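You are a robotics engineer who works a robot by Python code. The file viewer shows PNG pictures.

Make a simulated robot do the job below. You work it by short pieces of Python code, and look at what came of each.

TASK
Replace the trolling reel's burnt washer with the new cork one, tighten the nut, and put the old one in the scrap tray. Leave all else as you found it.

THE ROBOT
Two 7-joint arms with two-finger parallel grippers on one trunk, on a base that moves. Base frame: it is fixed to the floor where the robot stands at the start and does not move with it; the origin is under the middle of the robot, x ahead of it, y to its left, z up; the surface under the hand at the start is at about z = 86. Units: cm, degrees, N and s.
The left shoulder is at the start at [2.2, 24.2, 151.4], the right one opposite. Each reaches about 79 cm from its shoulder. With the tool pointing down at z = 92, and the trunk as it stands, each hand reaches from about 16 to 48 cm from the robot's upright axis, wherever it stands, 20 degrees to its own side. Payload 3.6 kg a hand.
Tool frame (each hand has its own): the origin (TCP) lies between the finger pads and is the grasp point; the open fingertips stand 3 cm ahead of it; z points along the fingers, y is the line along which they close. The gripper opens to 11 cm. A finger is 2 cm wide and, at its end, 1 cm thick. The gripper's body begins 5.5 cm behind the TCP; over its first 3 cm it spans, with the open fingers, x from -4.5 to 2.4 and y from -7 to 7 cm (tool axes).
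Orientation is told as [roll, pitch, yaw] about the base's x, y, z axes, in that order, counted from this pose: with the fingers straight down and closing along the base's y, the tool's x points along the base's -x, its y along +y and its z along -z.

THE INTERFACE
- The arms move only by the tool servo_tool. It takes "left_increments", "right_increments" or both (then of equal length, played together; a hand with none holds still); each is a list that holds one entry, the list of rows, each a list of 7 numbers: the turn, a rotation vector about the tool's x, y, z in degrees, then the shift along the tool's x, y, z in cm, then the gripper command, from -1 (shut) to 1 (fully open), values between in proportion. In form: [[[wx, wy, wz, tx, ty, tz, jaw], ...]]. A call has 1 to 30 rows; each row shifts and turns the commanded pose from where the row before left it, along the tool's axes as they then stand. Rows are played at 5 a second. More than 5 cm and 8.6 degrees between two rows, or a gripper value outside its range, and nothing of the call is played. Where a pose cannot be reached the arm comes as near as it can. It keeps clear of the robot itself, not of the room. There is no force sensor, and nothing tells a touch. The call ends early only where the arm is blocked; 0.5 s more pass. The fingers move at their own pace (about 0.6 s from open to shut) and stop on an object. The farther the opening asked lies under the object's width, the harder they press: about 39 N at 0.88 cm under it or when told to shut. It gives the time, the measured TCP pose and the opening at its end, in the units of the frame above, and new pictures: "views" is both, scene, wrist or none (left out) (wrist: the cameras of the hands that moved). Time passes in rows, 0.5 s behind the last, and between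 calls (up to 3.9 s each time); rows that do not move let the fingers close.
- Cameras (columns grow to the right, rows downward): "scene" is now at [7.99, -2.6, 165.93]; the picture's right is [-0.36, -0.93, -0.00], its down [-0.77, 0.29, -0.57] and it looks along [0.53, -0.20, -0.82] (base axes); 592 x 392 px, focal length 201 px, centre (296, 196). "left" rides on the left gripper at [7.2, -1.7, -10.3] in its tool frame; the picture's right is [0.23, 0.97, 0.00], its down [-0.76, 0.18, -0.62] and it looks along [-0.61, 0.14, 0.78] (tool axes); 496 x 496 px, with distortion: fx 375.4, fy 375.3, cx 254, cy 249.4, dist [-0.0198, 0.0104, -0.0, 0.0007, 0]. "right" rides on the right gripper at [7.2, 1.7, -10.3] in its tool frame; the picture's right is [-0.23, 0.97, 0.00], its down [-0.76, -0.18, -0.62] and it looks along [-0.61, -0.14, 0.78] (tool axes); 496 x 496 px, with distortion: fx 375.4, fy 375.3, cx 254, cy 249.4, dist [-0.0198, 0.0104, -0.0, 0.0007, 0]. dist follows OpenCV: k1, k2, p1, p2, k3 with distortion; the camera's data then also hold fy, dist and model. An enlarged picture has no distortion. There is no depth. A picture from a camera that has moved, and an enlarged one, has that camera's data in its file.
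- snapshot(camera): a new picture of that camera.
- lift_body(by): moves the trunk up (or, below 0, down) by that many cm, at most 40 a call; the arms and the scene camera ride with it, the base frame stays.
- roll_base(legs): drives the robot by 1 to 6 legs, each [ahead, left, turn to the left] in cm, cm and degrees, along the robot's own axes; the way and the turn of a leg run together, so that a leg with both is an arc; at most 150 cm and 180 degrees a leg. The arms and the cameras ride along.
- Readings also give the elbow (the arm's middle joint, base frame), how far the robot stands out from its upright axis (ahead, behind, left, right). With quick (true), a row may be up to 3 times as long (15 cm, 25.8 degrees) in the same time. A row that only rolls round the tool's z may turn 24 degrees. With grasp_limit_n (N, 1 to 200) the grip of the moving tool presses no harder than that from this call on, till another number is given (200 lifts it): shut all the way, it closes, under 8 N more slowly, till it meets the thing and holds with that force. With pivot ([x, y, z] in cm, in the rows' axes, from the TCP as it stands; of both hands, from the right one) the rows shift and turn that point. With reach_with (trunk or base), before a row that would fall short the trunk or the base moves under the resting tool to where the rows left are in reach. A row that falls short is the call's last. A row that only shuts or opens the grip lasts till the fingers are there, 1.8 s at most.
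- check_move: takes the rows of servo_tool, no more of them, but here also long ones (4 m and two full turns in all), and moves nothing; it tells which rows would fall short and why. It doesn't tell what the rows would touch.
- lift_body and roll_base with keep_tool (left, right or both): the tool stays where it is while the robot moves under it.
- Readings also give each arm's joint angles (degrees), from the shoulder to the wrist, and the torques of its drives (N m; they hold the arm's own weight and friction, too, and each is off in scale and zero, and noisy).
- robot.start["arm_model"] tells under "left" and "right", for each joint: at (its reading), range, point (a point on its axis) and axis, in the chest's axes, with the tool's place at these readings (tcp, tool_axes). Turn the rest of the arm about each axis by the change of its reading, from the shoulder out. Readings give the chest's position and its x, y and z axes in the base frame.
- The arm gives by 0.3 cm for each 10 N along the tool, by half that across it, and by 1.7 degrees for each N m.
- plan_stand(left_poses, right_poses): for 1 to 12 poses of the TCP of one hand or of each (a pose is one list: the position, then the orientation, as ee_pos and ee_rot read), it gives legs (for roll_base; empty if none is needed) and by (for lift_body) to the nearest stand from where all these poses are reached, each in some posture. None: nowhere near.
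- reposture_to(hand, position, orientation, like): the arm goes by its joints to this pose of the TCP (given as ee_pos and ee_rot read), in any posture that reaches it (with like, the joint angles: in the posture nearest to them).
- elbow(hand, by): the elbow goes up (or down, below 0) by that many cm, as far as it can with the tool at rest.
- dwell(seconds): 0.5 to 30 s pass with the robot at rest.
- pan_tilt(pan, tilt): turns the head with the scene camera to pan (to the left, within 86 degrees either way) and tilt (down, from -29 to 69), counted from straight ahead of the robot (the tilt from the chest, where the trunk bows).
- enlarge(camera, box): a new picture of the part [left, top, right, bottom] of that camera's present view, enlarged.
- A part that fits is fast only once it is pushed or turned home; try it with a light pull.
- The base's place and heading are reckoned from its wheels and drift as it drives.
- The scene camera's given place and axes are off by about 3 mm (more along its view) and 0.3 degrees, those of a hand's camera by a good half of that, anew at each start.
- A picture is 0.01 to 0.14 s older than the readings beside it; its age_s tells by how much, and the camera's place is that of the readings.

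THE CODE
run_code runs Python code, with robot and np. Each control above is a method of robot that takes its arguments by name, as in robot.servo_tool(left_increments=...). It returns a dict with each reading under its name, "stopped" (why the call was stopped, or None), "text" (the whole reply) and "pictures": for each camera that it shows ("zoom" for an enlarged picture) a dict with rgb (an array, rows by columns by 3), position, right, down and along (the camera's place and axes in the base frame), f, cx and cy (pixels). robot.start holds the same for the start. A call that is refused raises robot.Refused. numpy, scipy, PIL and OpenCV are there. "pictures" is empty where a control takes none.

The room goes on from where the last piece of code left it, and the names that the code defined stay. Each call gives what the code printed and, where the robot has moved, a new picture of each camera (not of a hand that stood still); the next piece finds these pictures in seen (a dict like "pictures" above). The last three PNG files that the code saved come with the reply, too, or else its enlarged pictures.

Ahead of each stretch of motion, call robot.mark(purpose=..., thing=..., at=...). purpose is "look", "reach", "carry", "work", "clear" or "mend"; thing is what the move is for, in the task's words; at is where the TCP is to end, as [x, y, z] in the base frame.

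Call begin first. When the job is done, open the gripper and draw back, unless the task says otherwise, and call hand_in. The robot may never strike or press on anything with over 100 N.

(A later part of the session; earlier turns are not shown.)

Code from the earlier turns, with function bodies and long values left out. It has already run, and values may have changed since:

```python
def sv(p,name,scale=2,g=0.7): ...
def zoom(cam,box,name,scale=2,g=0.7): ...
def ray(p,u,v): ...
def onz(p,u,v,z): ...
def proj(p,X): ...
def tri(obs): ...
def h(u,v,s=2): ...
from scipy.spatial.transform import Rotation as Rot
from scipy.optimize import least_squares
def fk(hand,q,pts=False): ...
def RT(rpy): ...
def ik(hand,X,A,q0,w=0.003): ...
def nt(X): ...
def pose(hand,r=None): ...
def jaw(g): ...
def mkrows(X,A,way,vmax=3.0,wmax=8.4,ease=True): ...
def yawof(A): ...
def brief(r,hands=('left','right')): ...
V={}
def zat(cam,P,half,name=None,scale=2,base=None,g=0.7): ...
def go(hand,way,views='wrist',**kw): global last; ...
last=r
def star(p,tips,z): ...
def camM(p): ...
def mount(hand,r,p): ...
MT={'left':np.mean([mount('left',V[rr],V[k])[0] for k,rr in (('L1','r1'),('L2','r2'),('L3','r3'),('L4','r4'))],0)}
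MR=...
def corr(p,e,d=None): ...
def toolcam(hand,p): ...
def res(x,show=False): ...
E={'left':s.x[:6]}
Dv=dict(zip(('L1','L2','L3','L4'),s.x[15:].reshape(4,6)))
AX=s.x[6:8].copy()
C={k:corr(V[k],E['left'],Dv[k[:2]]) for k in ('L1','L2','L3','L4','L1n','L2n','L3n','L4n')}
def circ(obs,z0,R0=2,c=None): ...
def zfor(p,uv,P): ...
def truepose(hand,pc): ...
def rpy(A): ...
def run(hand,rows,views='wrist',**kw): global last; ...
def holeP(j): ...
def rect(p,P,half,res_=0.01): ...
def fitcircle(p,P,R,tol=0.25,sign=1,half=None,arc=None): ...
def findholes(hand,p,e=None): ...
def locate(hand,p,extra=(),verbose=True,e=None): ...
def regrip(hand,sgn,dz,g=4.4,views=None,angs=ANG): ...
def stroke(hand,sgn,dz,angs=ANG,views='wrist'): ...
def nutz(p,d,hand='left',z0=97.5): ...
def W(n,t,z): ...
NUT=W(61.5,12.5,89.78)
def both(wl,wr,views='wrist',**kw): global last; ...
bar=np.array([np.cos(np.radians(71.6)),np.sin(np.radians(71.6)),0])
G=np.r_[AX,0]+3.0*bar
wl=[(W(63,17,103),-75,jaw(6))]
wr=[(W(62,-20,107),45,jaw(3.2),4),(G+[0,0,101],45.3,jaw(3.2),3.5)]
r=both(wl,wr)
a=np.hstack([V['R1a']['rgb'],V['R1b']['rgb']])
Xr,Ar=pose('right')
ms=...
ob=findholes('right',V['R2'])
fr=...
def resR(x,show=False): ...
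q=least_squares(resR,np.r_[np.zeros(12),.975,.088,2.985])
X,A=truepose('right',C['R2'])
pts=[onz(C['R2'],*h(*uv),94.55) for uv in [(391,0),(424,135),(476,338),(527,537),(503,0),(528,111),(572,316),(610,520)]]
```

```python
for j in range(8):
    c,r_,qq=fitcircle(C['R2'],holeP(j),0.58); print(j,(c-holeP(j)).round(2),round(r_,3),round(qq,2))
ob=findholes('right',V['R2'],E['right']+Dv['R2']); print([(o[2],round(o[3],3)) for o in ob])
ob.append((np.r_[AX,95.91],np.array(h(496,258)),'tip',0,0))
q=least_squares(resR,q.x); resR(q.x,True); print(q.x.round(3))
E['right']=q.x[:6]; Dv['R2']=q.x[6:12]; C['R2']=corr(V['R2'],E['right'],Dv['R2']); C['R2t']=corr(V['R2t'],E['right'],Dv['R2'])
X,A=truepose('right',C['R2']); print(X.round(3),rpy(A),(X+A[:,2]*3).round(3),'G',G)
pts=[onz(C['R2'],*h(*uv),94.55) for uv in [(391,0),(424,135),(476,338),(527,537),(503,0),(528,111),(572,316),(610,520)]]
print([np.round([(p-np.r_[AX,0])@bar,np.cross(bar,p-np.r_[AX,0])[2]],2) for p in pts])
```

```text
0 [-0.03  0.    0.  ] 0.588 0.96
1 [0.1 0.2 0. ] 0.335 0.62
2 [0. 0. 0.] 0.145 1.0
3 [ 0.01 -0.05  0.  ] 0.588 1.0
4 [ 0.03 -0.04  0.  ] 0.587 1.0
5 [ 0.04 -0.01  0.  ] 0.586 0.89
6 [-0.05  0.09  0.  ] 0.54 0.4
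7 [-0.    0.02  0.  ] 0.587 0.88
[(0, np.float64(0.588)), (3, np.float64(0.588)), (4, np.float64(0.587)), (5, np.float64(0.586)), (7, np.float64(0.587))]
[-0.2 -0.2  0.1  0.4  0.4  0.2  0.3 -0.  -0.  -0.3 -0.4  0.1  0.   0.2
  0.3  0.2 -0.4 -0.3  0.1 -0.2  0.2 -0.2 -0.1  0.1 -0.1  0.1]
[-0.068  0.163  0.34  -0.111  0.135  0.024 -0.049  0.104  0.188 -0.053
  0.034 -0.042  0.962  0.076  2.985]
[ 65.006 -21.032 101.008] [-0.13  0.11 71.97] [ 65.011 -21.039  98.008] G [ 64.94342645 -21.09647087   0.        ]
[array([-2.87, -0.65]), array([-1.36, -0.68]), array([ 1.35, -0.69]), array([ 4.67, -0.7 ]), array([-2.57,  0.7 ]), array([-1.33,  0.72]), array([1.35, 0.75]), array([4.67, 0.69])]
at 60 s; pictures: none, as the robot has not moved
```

```python
def shift(hand,X,A,P,dyaw,j,v):
    """straight move by the measured true pose, keeping the tool's tilt as it is"""
    n=max(1,int(np.ceil(max(np.linalg.norm(P-X)/v,abs(dyaw)/8.4)))); rows=[]
    for i in range(n):
        t=A.T@(P-X)/n; rows.append([0,0,-dyaw/n,*map(float,t),j]); A=Rot.from_euler('z',dyaw/n,degrees=True).as_matrix()@A
    return rows
Ad=RT([0,0,71.9])
rows=shift('right',X,Ad,G+[0,0,97.7],-0.3,jaw(2.6),1.2)+[[0,0,0,0,0,0.35,jaw(2.6)],[0,0,0,0,0,0.22,jaw(2.6)],[0,0,0,0,0,0,jaw(2.6)],[0,0,0,0,0,0,-1]]
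r=run('right',rows,grasp_limit_n=30); V['r14']=r
V['R3']=zat('right',np.r_[AX,94],165,'a.png'); Dv['R3'],XG,AG=locate('right',V['R3'])
V['S14']=zat('scene',[64.5,-23,95],22,'c.png')
```

```text
t 62.5 stopped None chest [20.83, -8.53, 138.45] base [20.02, -8.19, -18.5]
right [64.87, -21.02, 97.21] [0.0, -0.1, 71.4] gap 1.32 
  q [55.4, -2.9, -71.2, 56.0, 81.0, -102.0, -3.6] 
  tau [15.34, -3.99, 3.14, 2.11, -0.02, 0.03, -0.05] elbow [40.42, -36.25, 120.89]
holes [0, 3, 4, 5, 7] res 0.5 TCP [ 64.99  -21.105  97.113] [-0.   -0.09 71.47] tip [ 64.992 -21.101  94.113]
at 63 s; pictures: scene, right, a.png, c.png
```

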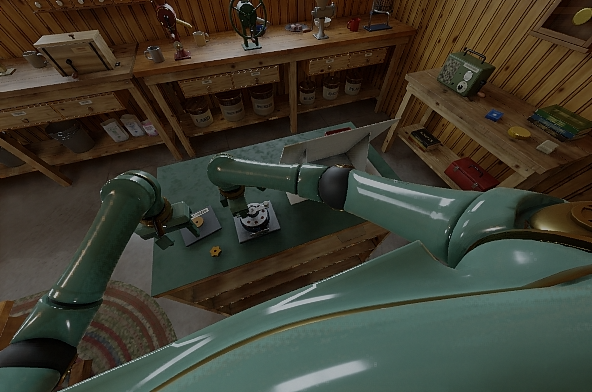

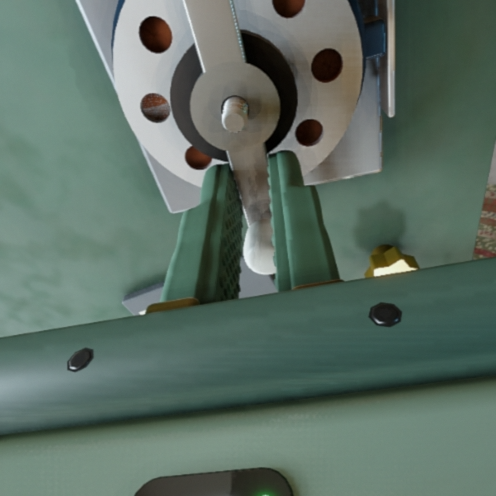

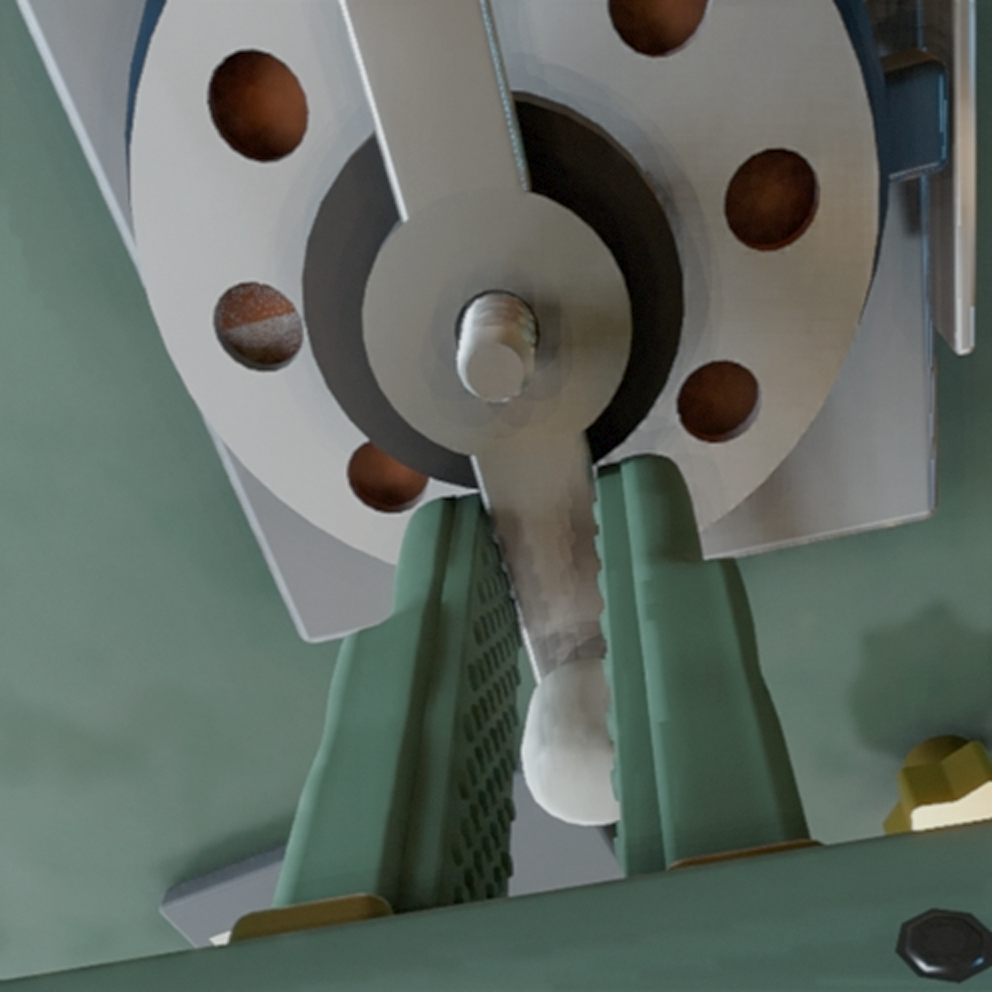

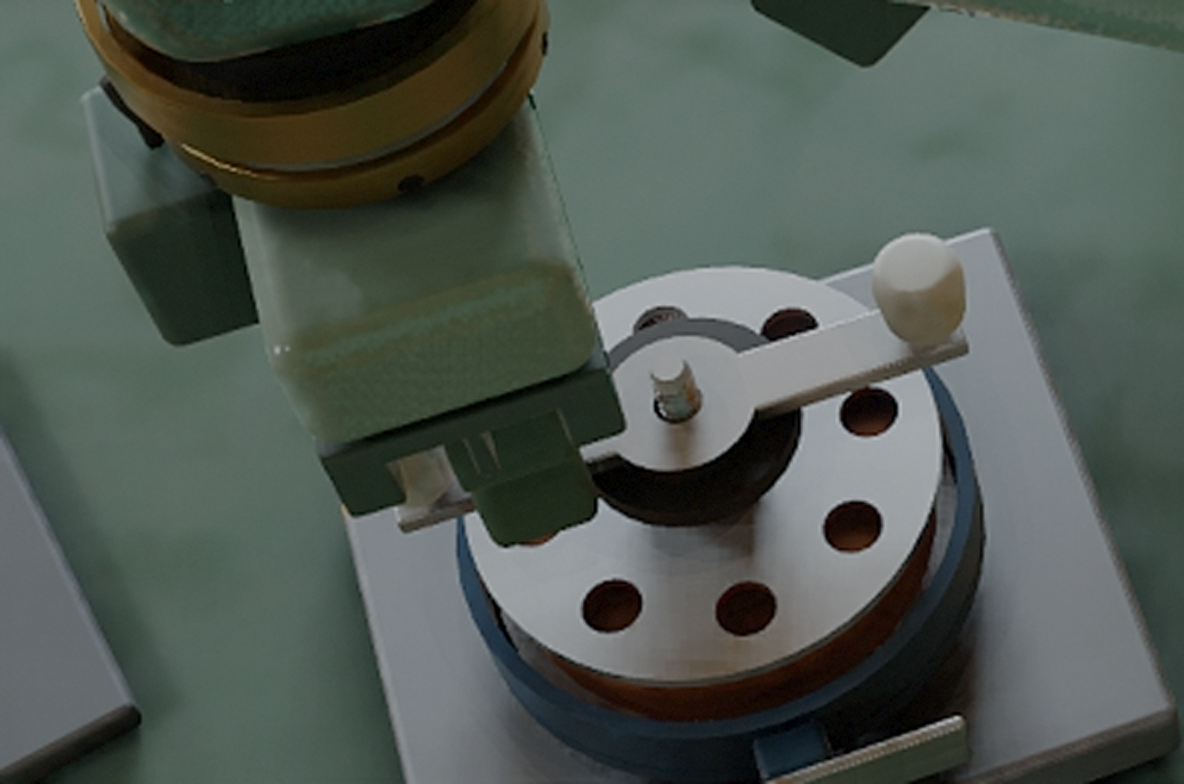

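```python
V['R3n']=zat('right',np.r_[AX,94.8],65)
robot.mark(purpose="carry",thing="the reel's handle (hold aside)",at=list(W(61,-21,104).round(1)))
r=run('right',[[0,0,0,0,0,-d,-1] for d in (0.2,0.35,0.45,0.5,0.6,0.8)]); V['r15']=r
V['R4']=zat('right',np.r_[AX,95],165,'a.png'); Dv['R4'],X4,A4=locate('right',V['R4'])
V['R4n']=zat('right',np.r_[AX,96.5],75,'b.png')
V['S15']=zat('scene',[64.5,-23,96],22,'c.png')
```

```text
t 64.2 stopped None chest [20.84, -8.54, 138.45] base [20.02, -8.19, -18.5]
right [64.8, -21.11, 100.13] [0.0, -0.1, 71.4] gap 1.32 
  q [57.0, -1.1, -70.3, 61.8, 85.0, -108.0, 1.6] 
  tau [15.58, -4.0, 3.86, 2.4, -0.01, 0.02, -0.09] elbow [40.8, -37.38, 121.27]
holes [0, 3, 4, 7] res 0.4 TCP [ 64.885 -21.141 100.059] [-4.000e-02 -2.500e-01  7.148e+01] tip [ 64.891 -21.129  97.059]
at 64 s; pictures: scene, right, a.png, b.png, c.png
```

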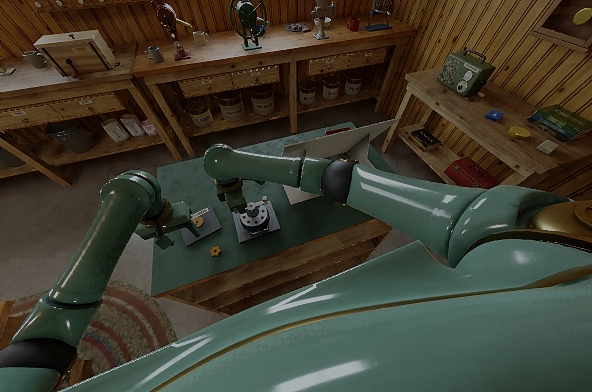

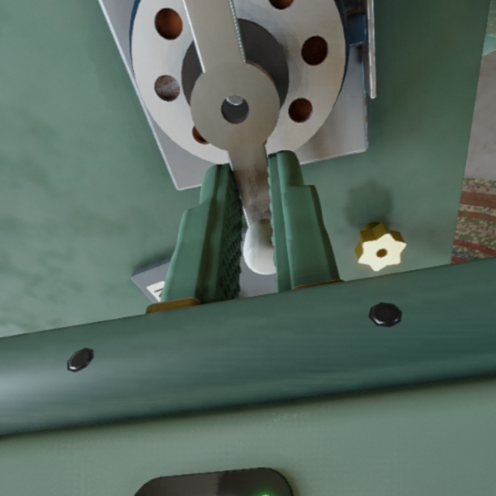

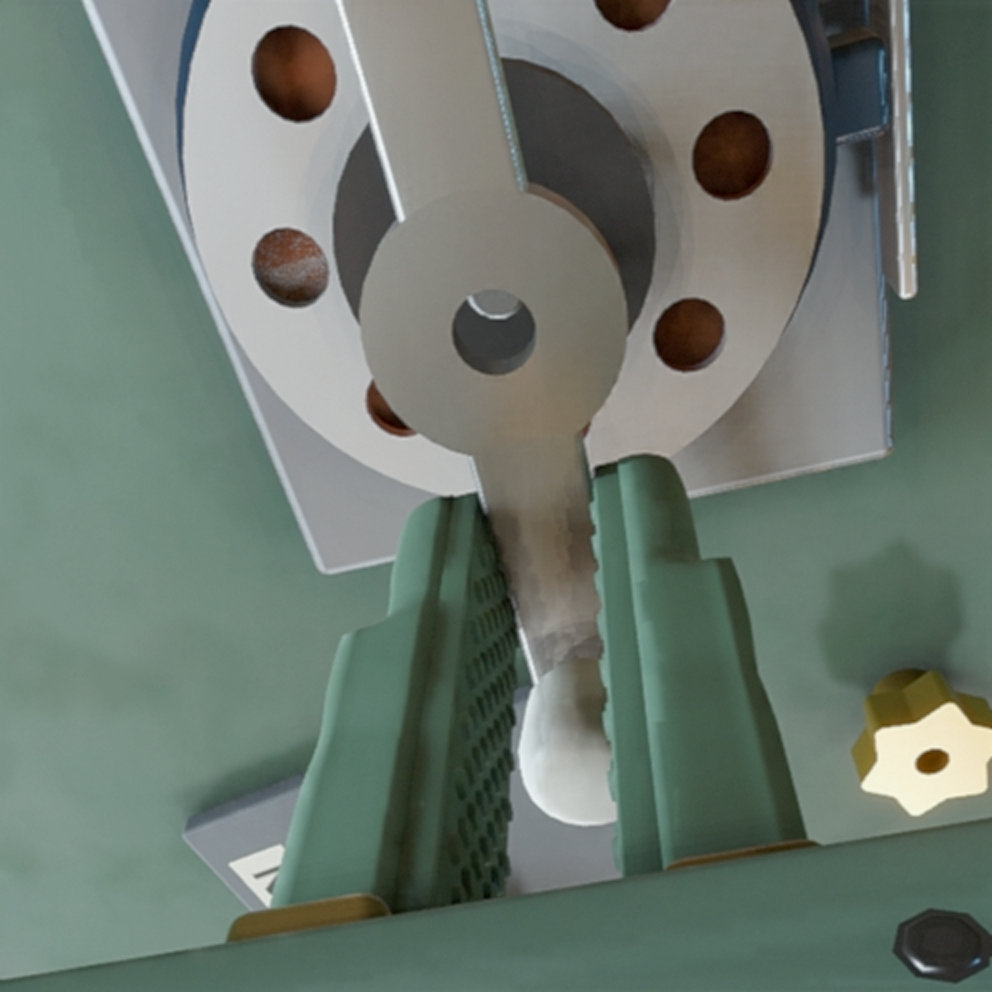

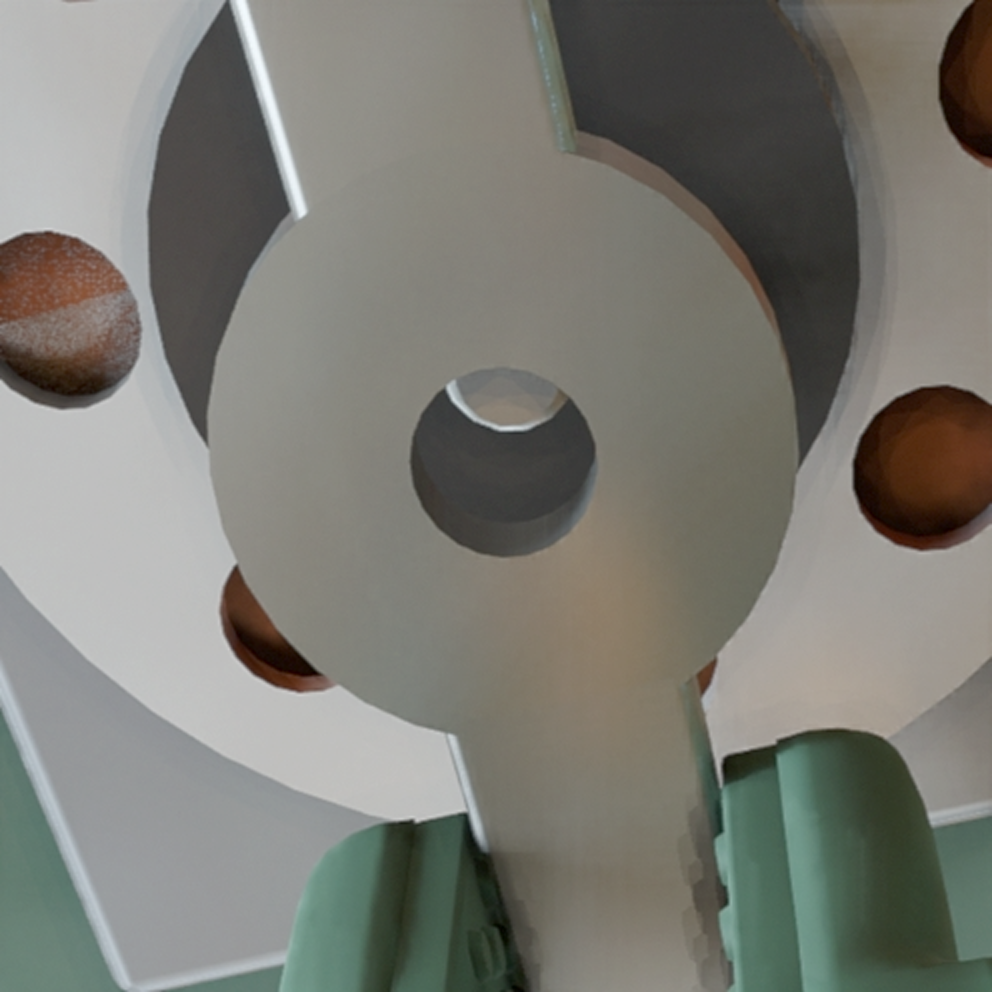

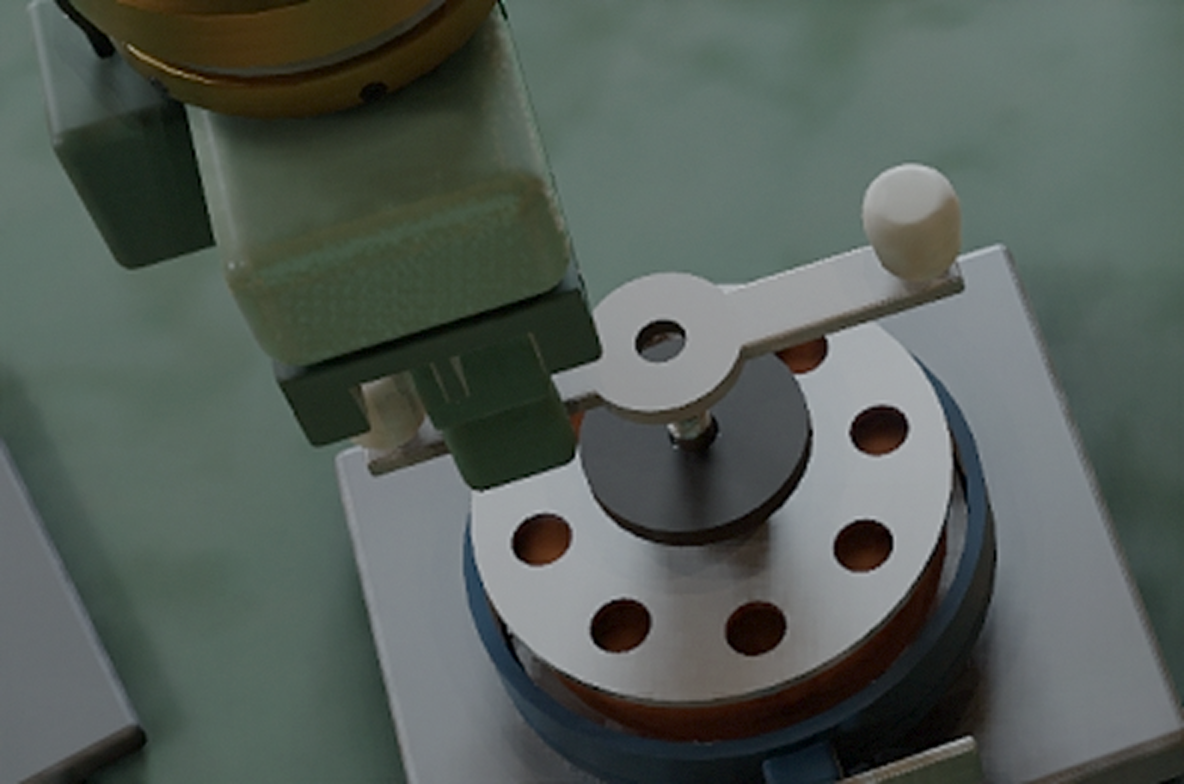

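```python
robot.mark(purpose="reach",thing="the burnt washer",at=[64.0,-23.94,96.4])
wr=[(W(61,-22,101.5),0,-1,3.6)]
wl=[(W(64,14.5,102.6),0,jaw(5.8),2.6),(np.r_[AX,100.2],0,jaw(5.8),2.7)]
r=both(wl,wr); V['r16']=r
V['L16']=zat('left',np.r_[AX,94],165,'a.png'); Dv['L16'],X,A=locate('left',V['L16']); C['L16']=corr(V['L16'],E['left'],Dv['L16'])
V['L16n']=zat('left',np.r_[AX,94],75,'b.png'); C['L16n']=corr(V['L16n'],E['left'],Dv['L16'])
print(fitcircle(C['L16n'],np.r_[AX,94.07],2.17,tol=0.15,arc=list(range(-110,75,4))))
```

```text
t 66.6 stopped None chest [20.84, -8.53, 138.41] base [20.02, -8.19, -18.5]
left [63.89, -24.03, 100.22] [0.2, 0.0, -18.4] gap 5.74 
  q [45.5, -5.9, -48.0, 64.0, 70.3, -122.6, 88.5] 
  tau [11.78, -5.11, 1.87, 6.7, -0.08, 0.04, -0.05] elbow [50.15, 1.37, 117.2]
right [51.3, -39.58, 101.53] [-0.1, 0.2, 71.5] gap 1.32 
  q [48.0, 41.0, -66.4, 105.3, 93.4, -110.9, 3.2] 
  tau [12.39, 2.49, 5.01, 2.0, -0.09, -0.05, 0.0] elbow [27.04, -55.66, 121.71]
holes [0, 1, 2, 3, 5, 6, 7] res 0.5 TCP [ 63.986 -24.011 100.226] [  0.13   0.18 -18.42] tip [ 63.98  -24.002  97.227]
(array([ 64.07351488, -23.96718716,  94.07      ]), np.float64(2.1864698719847127), np.float64(0.7021276595744681))
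at 67 s; pictures: scene, right, left, a.png, b.png
```

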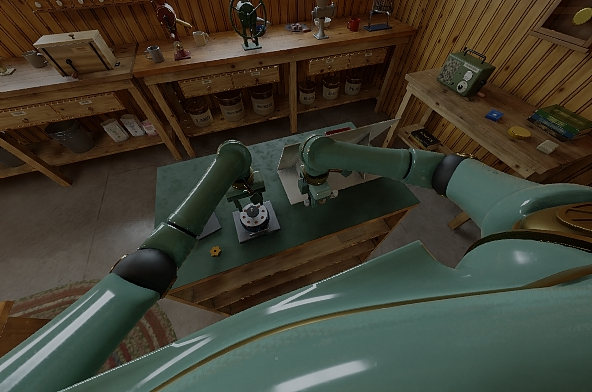

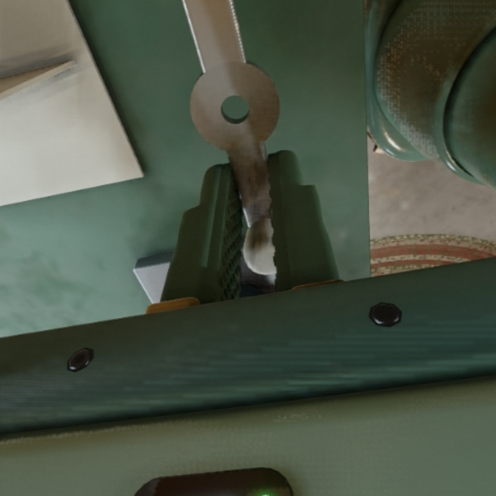

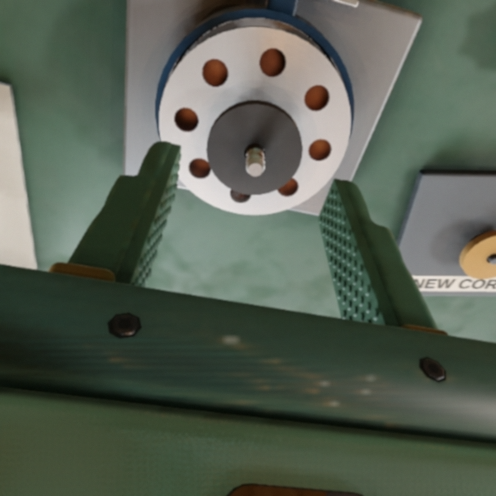

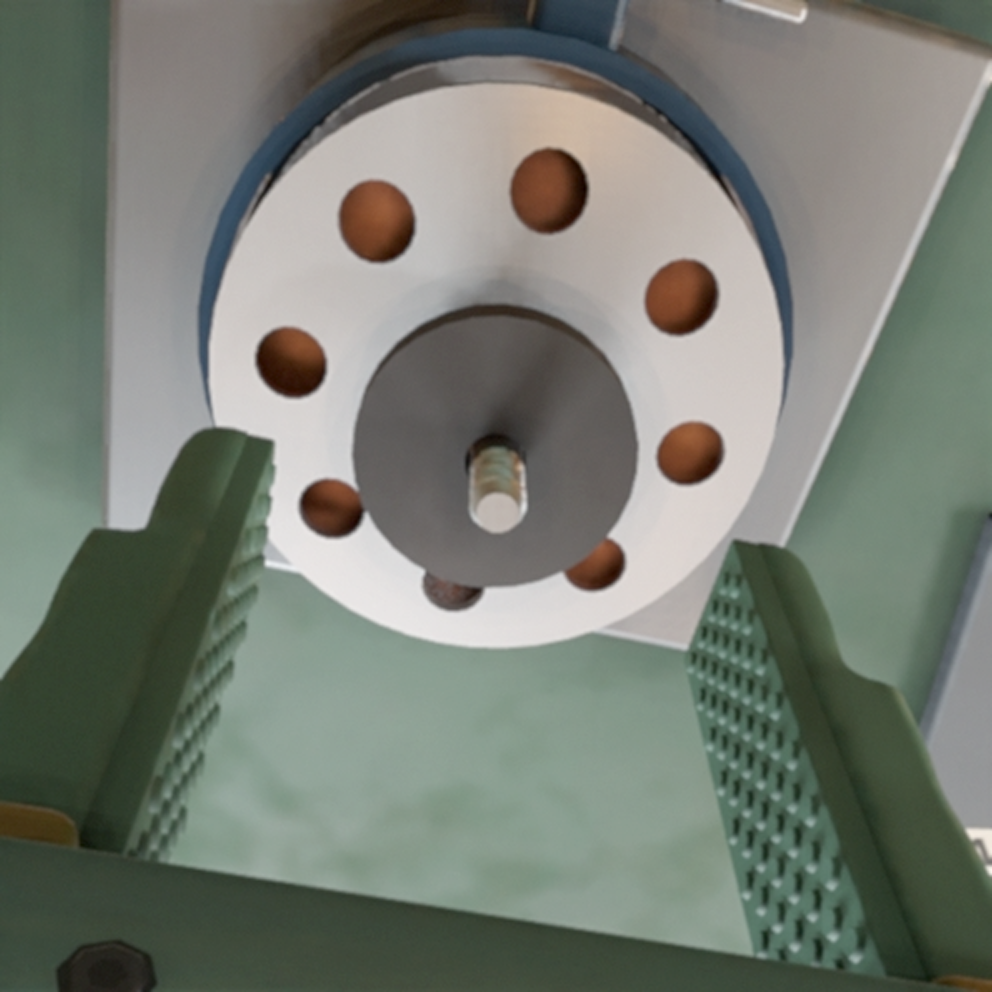

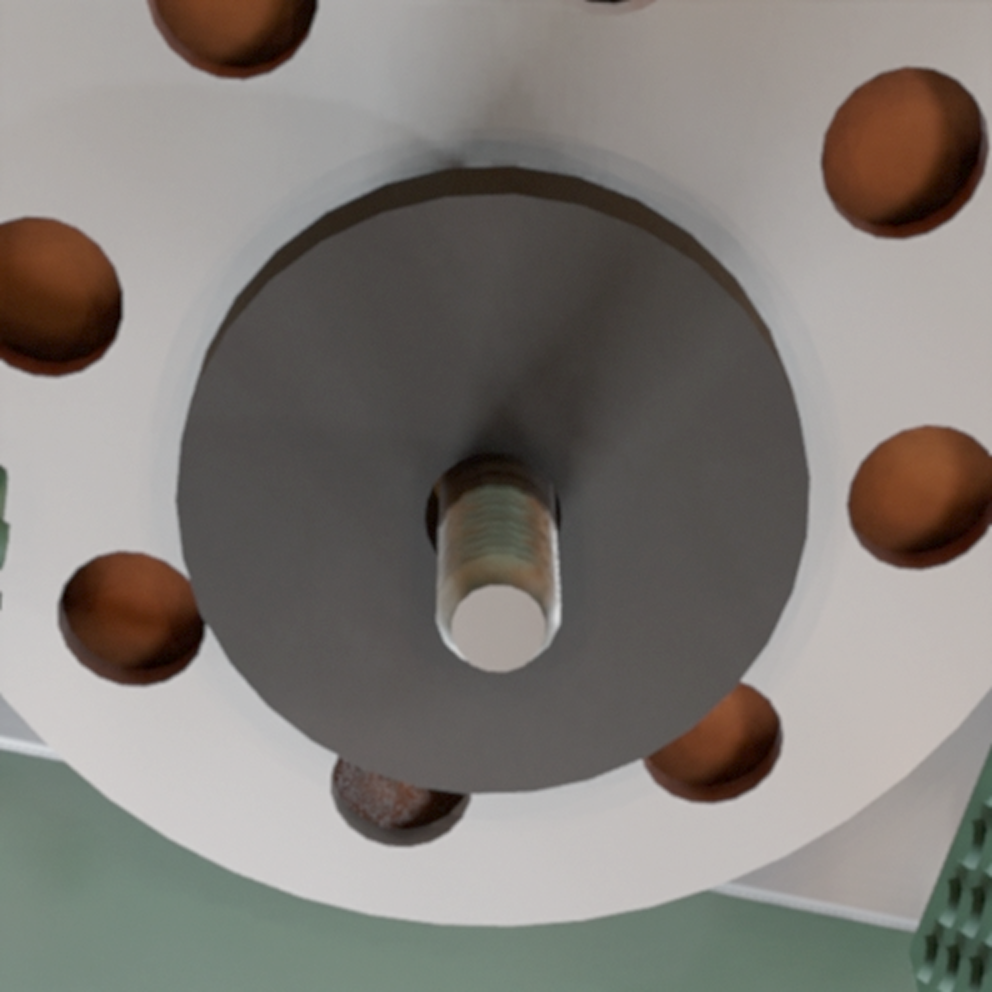

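```python
Ad=RT([0,0,-18.4])
rows=shift('left',X,Ad,np.r_[AX+[0.02,-0.02],96.42],0,jaw(5.6),1.0)+[[0,0,0,0,0,0,jaw(5.6)],[0,0,0,0,0,0,-1]]
r=run('left',rows,grasp_limit_n=20); V['r17']=r
V['L17']=zat('left',np.r_[AX,94],165,'a.png'); Dv['L17'],X17,A17=locate('left',V['L17'])
V['L17n']=zat('left',np.r_[AX,94.5],90)
if 3.9<r['left_finger_gap']<4.5:
    robot.mark(purpose="carry",thing="the burnt washer (set aside)",at=list(W(61,21,89.1).round(1)))
    r=run('left',[[0,0,0,0,0,-d,-1] for d in (0.2,0.4,0.5,0.6,0.8,1.0,1.0)]); V['r18']=r
    V['L18']=zat('left',np.r_[AX,95],165,'b.png'); Dv['L18'],X18,A18=locate('left',V['L18'])
    V['S18']=zat('scene',[64,-24,96],22,'c.png')
```

```text
t 68.8 stopped None chest [20.84, -8.56, 138.41] base [20.02, -8.19, -18.5]
left [63.91, -24.12, 96.53] [-0.2, 0.3, -18.4] gap 4.28 
  q [44.7, -6.5, -49.9, 57.5, 65.1, -112.4, 81.6] 
  tau [12.89, -5.72, 2.15, 5.91, -0.08, -0.03, 0.04] elbow [49.68, 1.21, 116.93]
holes [0, 1, 7] res 0.3 TCP [ 63.959 -23.982  96.466] [ -0.12   0.4  -18.43] tip [ 63.938 -23.981  93.467]
t 70.8 stopped None chest [20.84, -8.57, 138.41] base [20.02, -8.19, -18.5]
left [63.92, -23.89, 100.92] [-0.2, 0.3, -18.4] gap 4.28 
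  q [45.3, -5.9, -46.7, 65.2, 71.4, -124.9, 89.5] 
  tau [12.61, -5.75, 1.71, 6.07, -0.08, 0.04, -0.01] elbow [50.24, 1.49, 117.7]
holes [0, 1, 2, 6, 7] res 0.4 TCP [ 64.014 -23.894 100.935] [ -0.17   0.4  -18.37] tip [ 63.992 -23.896  97.935]
at 71 s; pictures: scene, left, a.png, b.png, c.png
```

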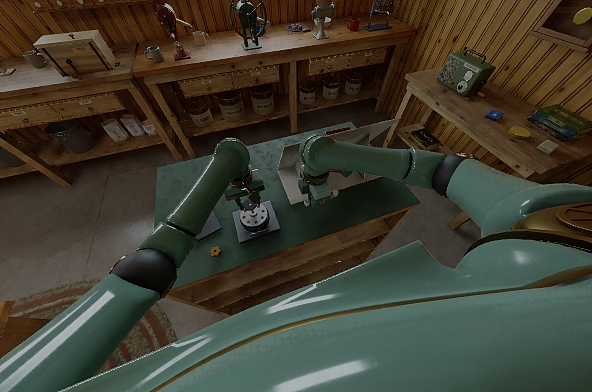

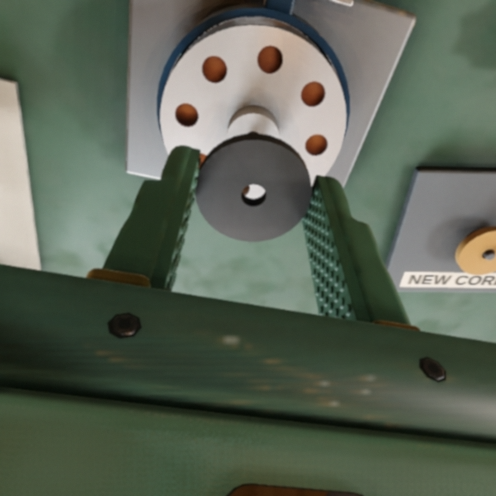

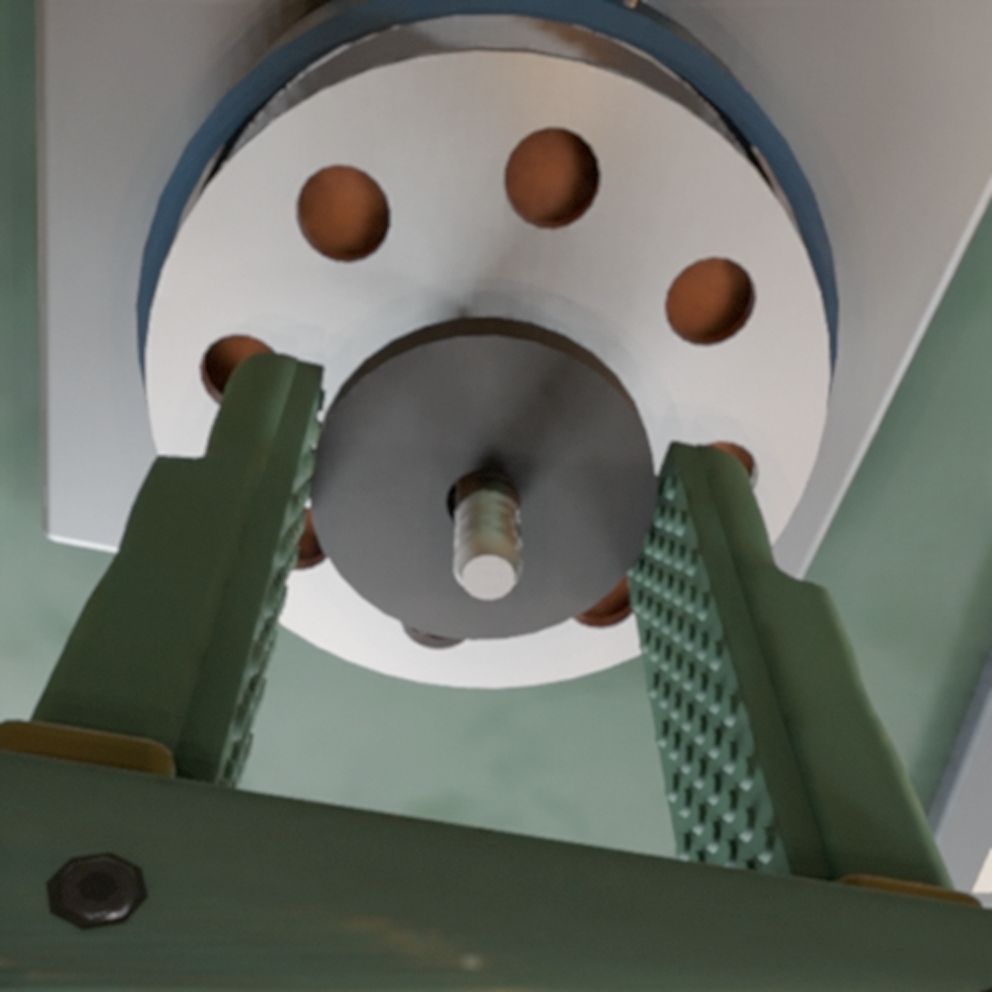

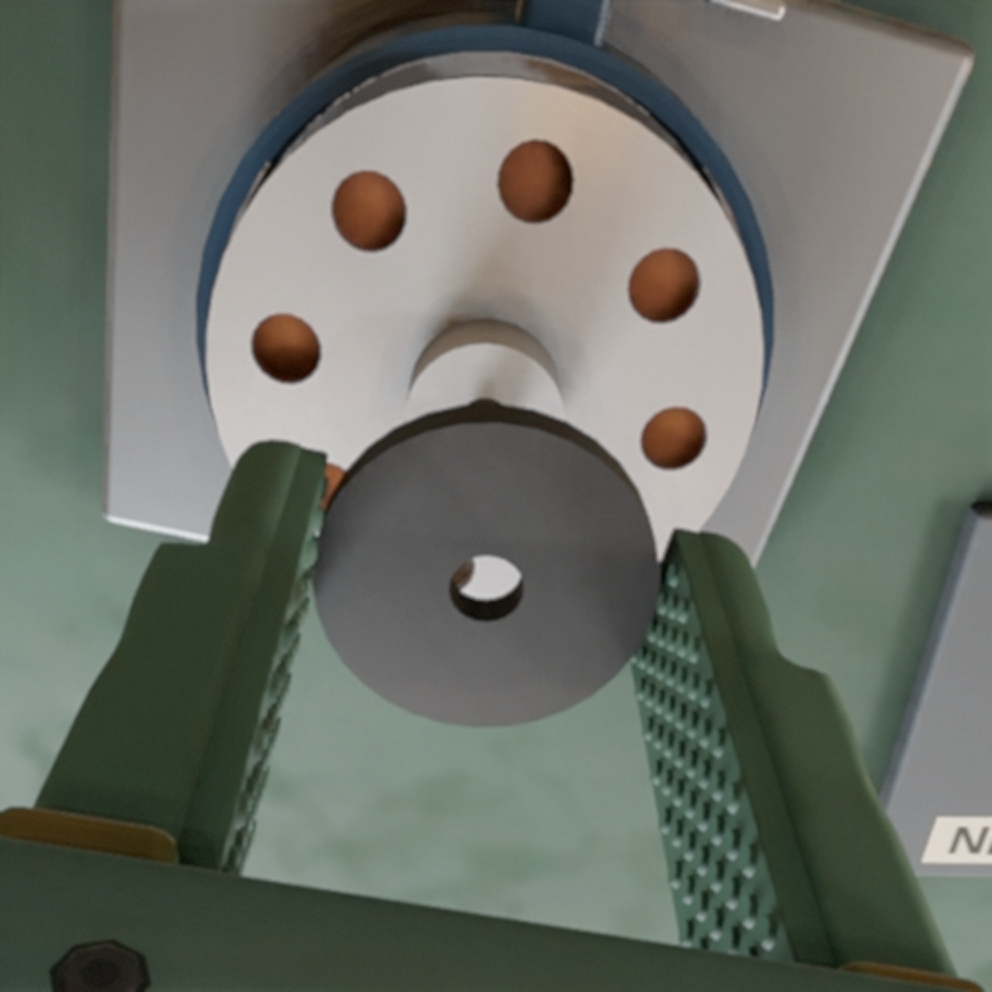

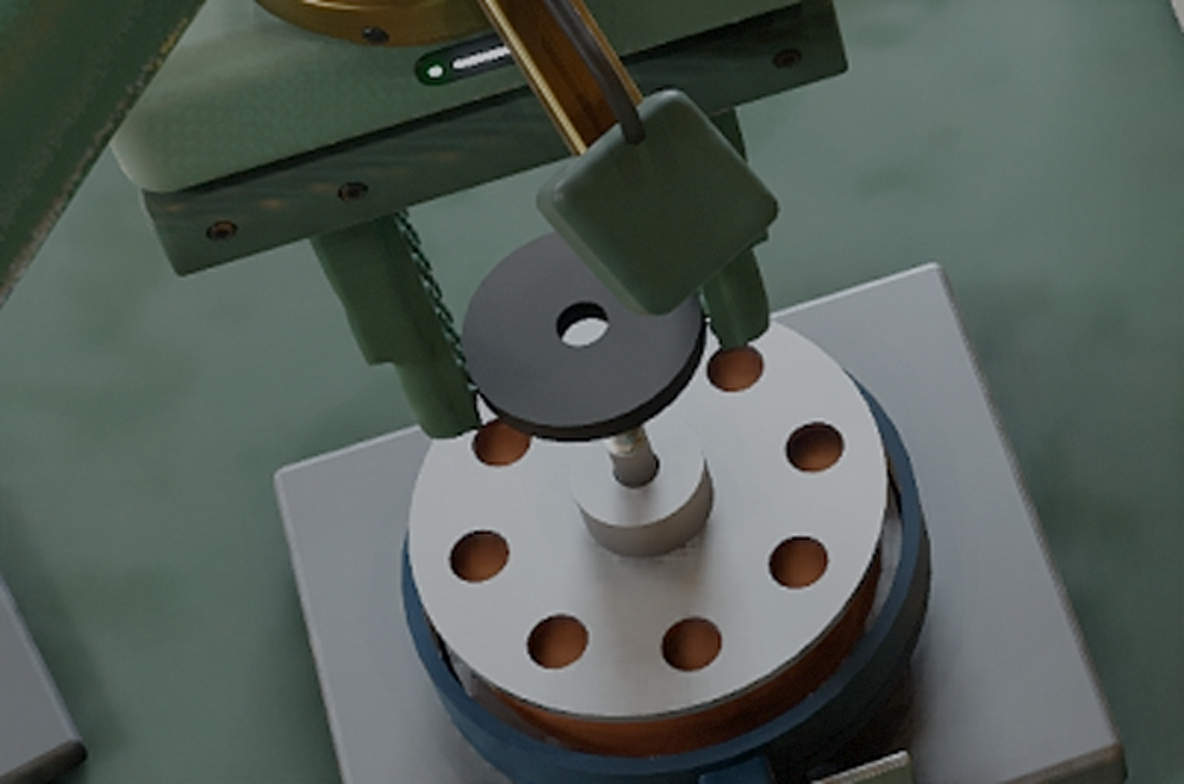

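```python
C['L13']=corr(V['L13'],E['left'])
for z in (89.5,90,90.5,91):
    P=onz(C['L13'],*h(527,577),z); print(z,P.round(2),'dia',np.linalg.norm(onz(C['L13'],*h(305,560),z)-onz(C['L13'],*h(749,575),z)).round(2))
F18=corr(r['pictures']['left'],E['left'],Dv['L18'])
CK=tri([(C['L13'],*h(527,577)),(F18,488.5,254.5)]); print(CK); CK=CK[0]
OLD=W(61.5,22,89.08)
r=go('left',[(W(67,3,100.5),0,-1,3.0),(W(62.5,19,95),0,-1,3.6),(W(61.5,22,91),0,-1,2.6),(W(61.5,22,89.6),0,-1,1.4),(OLD,0,-1,0.3)],views=None)
V['r19']=r
robot.mark(purpose="reach",thing="the new cork washer",at=list((CK+[0,0,2.1]).round(1)))
X,A=pose('left')
rows=[[0,0,0,0,0,0,jaw(5.7)]]+mkrows(X,A,[(X+[0,0,3.5],0,jaw(5.7),1.8),(W(65,21,95.8),0,jaw(5.7),2.6),(np.r_[CK[:2],CK[2]+5],0,jaw(5.7),2.6)])[0]
print(robot.check_move(left_increments=[rows])['text'])
r=run('left',rows); V['r20']=r
V['L20']=zat('left',CK,90,'a.png'); V['S20']=zat('scene',OLD-[0,0,3],40,'c.png')
```

```text
89.5 [75.99 -6.9  89.5 ] dia 4.24
90 [75.61 -6.81 90.  ] dia 4.15
90.5 [75.22 -6.73 90.5 ] dia 4.06
91 [74.84 -6.64 91.  ] dia 3.97
(array([76.47, -7.01, 88.82]), array([0.03, 0.03]))
t 73.9 stopped None chest [20.84, -8.56, 138.41] base [20.02, -8.19, -18.5]
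left [65.53, 1.79, 89.0] [0.0, 0.0, -18.4] gap 4.28 
  q [20.6, 27.5, -36.8, 86.4, 66.1, -105.2, 63.5] 
  tau [8.92, 1.77, 2.65, 5.68, -0.08, -0.11, 0.01] elbow [45.21, 22.34, 112.27]
every row is in reach
t 76.6 stopped None chest [20.86, -8.57, 138.41] base [20.02, -8.19, -18.5]
left [76.3, -7.02, 93.9] [0.0, 0.1, -18.4] gap 5.7 
  q [45.7, 11.0, -39.3, 52.1, 65.6, -103.6, 54.6] 
  tau [12.8, -0.51, 1.79, 5.83, -0.09, -0.07, 0.05] elbow [53.57, 10.24, 117.63]
at 77 s; pictures: scene, left, a.png, c.png
```

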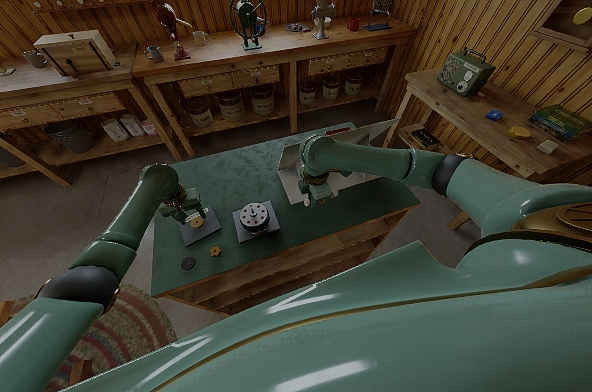

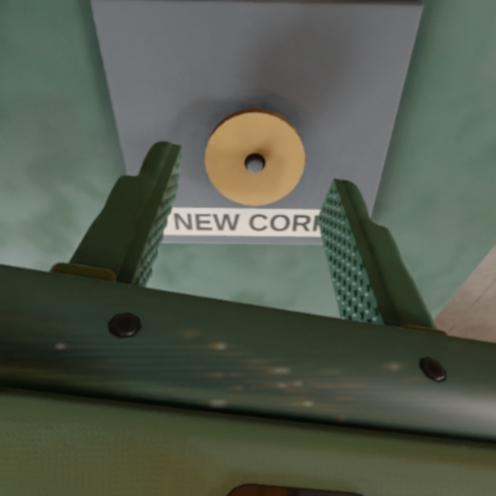

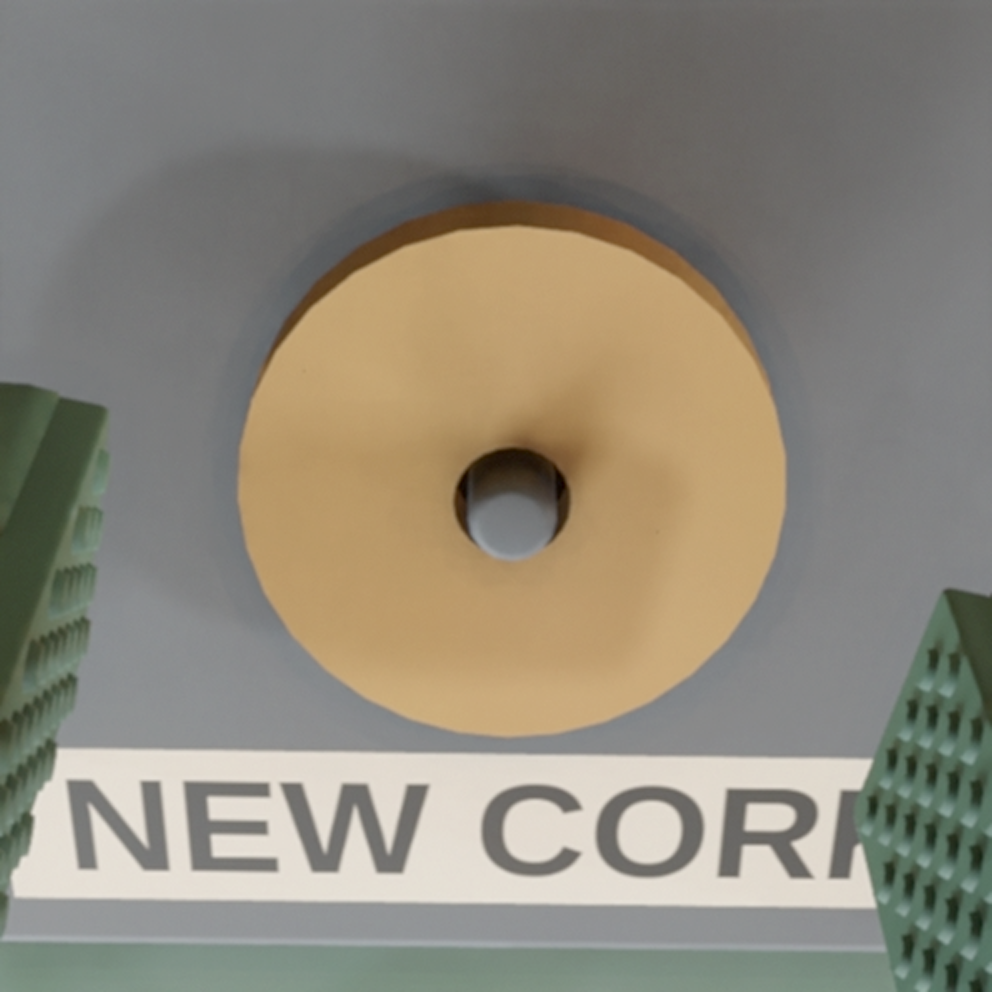

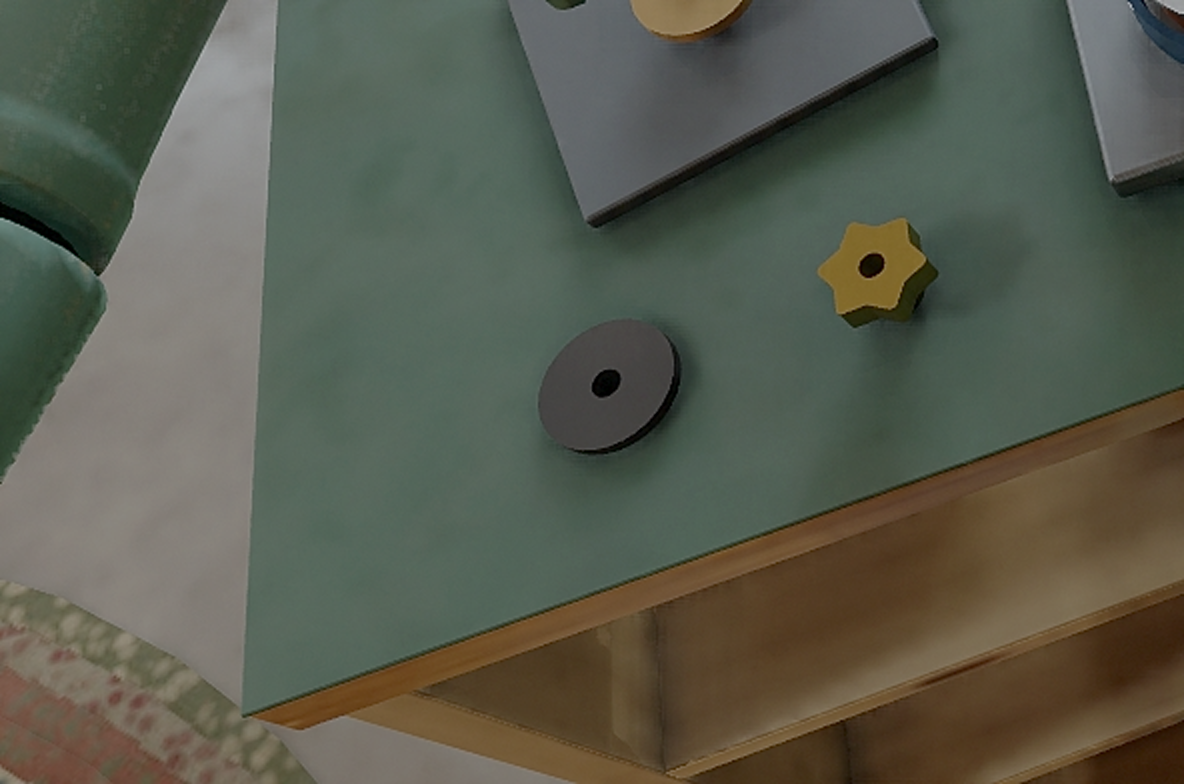

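```python
C['L20']=corr(V['L20'],E['left']); X,A=truepose('left',C['L20']); print(X.round(2),rpy(A))
print(tri([(C['L13'],*h(527,577)),(F18,488.5,254.5),(C['L20'],*h(512,502))]))
arc=list(range(-118,82,4))
for z in (88.7,88.9): print(fitcircle(C['L20'],[76.45,-7.0,z],2.18,tol=0.15,sign=0,arc=arc), onz(C['L20'],*h(512,502),z).round(3))
# the old washer, in hand and on the seat, for scale
C['L17n']=corr(V['L17n'],E['left'],Dv['L17'])
for z in (94.07,94.15): print('old',fitcircle(C['L16n'],np.r_[AX,z],2.18,tol=0.15,arc=arc))
C['L18']=corr(V['L18'],E['left'],Dv['L18'])
print('boss top',circ([(C['L18'],*uv) for uv in [(487,343),(440,358),(412,392),(535,360),(562,398)]],93.5,1.2))
```

```text
[76.58 -6.99 94.08] [  0.1    0.17 -18.37]
(array([76.62, -6.97, 88.73]), array([0.08, 0.1 , 0.13]))
(array([76.38967597, -7.07760009, 88.7       ]), np.float64(2.091268534412067), np.float64(0.38)) [76.779 -6.945 88.7  ]
(array([76.6877508 , -6.94039115, 88.9       ]), np.float64(2.171140651092422), np.float64(1.0)) [76.685 -6.938 88.9  ]
old (array([ 64.07139394, -23.9668616 ,  94.07      ]), np.float64(2.1877981966430724), np.float64(0.72))
old (array([ 64.03769105, -23.96561934,  94.15      ]), np.float64(2.176101460790468), np.float64(0.72))
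boss top (array([93.43,  1.29]), np.float64(0.026))
at 77 s; pictures: none, as the robot has not moved
```

```python
Ad=RT([0,0,-18.4])
rows=shift('left',X,Ad,X+[0.12,0.04,-3.1],0,jaw(5.5),1.05)+[[0,0,0,0,0,0,jaw(5.5)],[0,0,0,0,0,0,-1]]
r=run('left',rows,grasp_limit_n=20); V['r21']=r
V['L21']=zat('left',pose('left')[0]-[0,0,2.3],100,'a.png')
if 3.9<r['left_finger_gap']<4.5:
    robot.mark(purpose="carry",thing="the new cork washer",at=[64.0,-23.94,96.2])
    X,A=pose('left')
    rows=[[0,0,0,0,0,-d,-1] for d in (0.3,0.6,1.0,1.6)]
    X2=X+[0,0,3.5]
    rows+=mkrows(X2,A,[(W(74,13,99.2),0,-1,2.8),(W(69,0,100.4),0,-1,3.0),(np.r_[AX-[0.08,0],99.4],0,-1,1.6)])[0]
    r=run('left',rows); V['r22']=r
    V['L22']=zat('left',np.r_[AX,95],165,'b.png'); Dv['L22'],X,A=locate('left',V['L22'])
    V['L22n']=zat('left',np.r_[AX,97.0],85,'c.png')
```

```text
t 78.6 stopped None chest [20.85, -8.56, 138.41] base [20.02, -8.19, -18.5]
left [76.43, -6.92, 90.85] [0.1, -0.1, -18.4] gap 4.19 
  q [46.5, 8.9, -40.6, 43.3, 61.8, -94.4, 48.1] 
  tau [13.77, -1.57, 1.67, 5.07, -0.1, -0.03, -0.02] elbow [53.58, 8.77, 117.72]
t 82.0 stopped None chest [20.84, -8.59, 138.41] base [20.02, -8.19, -18.5]
left [63.87, -24.0, 99.44] [0.1, -0.1, -18.4] gap 4.24 
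  q [43.6, -7.3, -45.0, 63.0, 66.1, -121.9, 85.8] 
  tau [11.65, -4.82, 1.75, 6.44, -0.04, 0.05, 0.01] elbow [49.42, 1.27, 116.8]
holes [0, 1, 2, 6, 7] res 0.2 TCP [ 63.921 -24.     99.358] [  0.1   -0.09 -18.51] tip [ 63.927 -23.996  96.358]
at 82 s; pictures: scene, left, a.png, b.png, c.png
```

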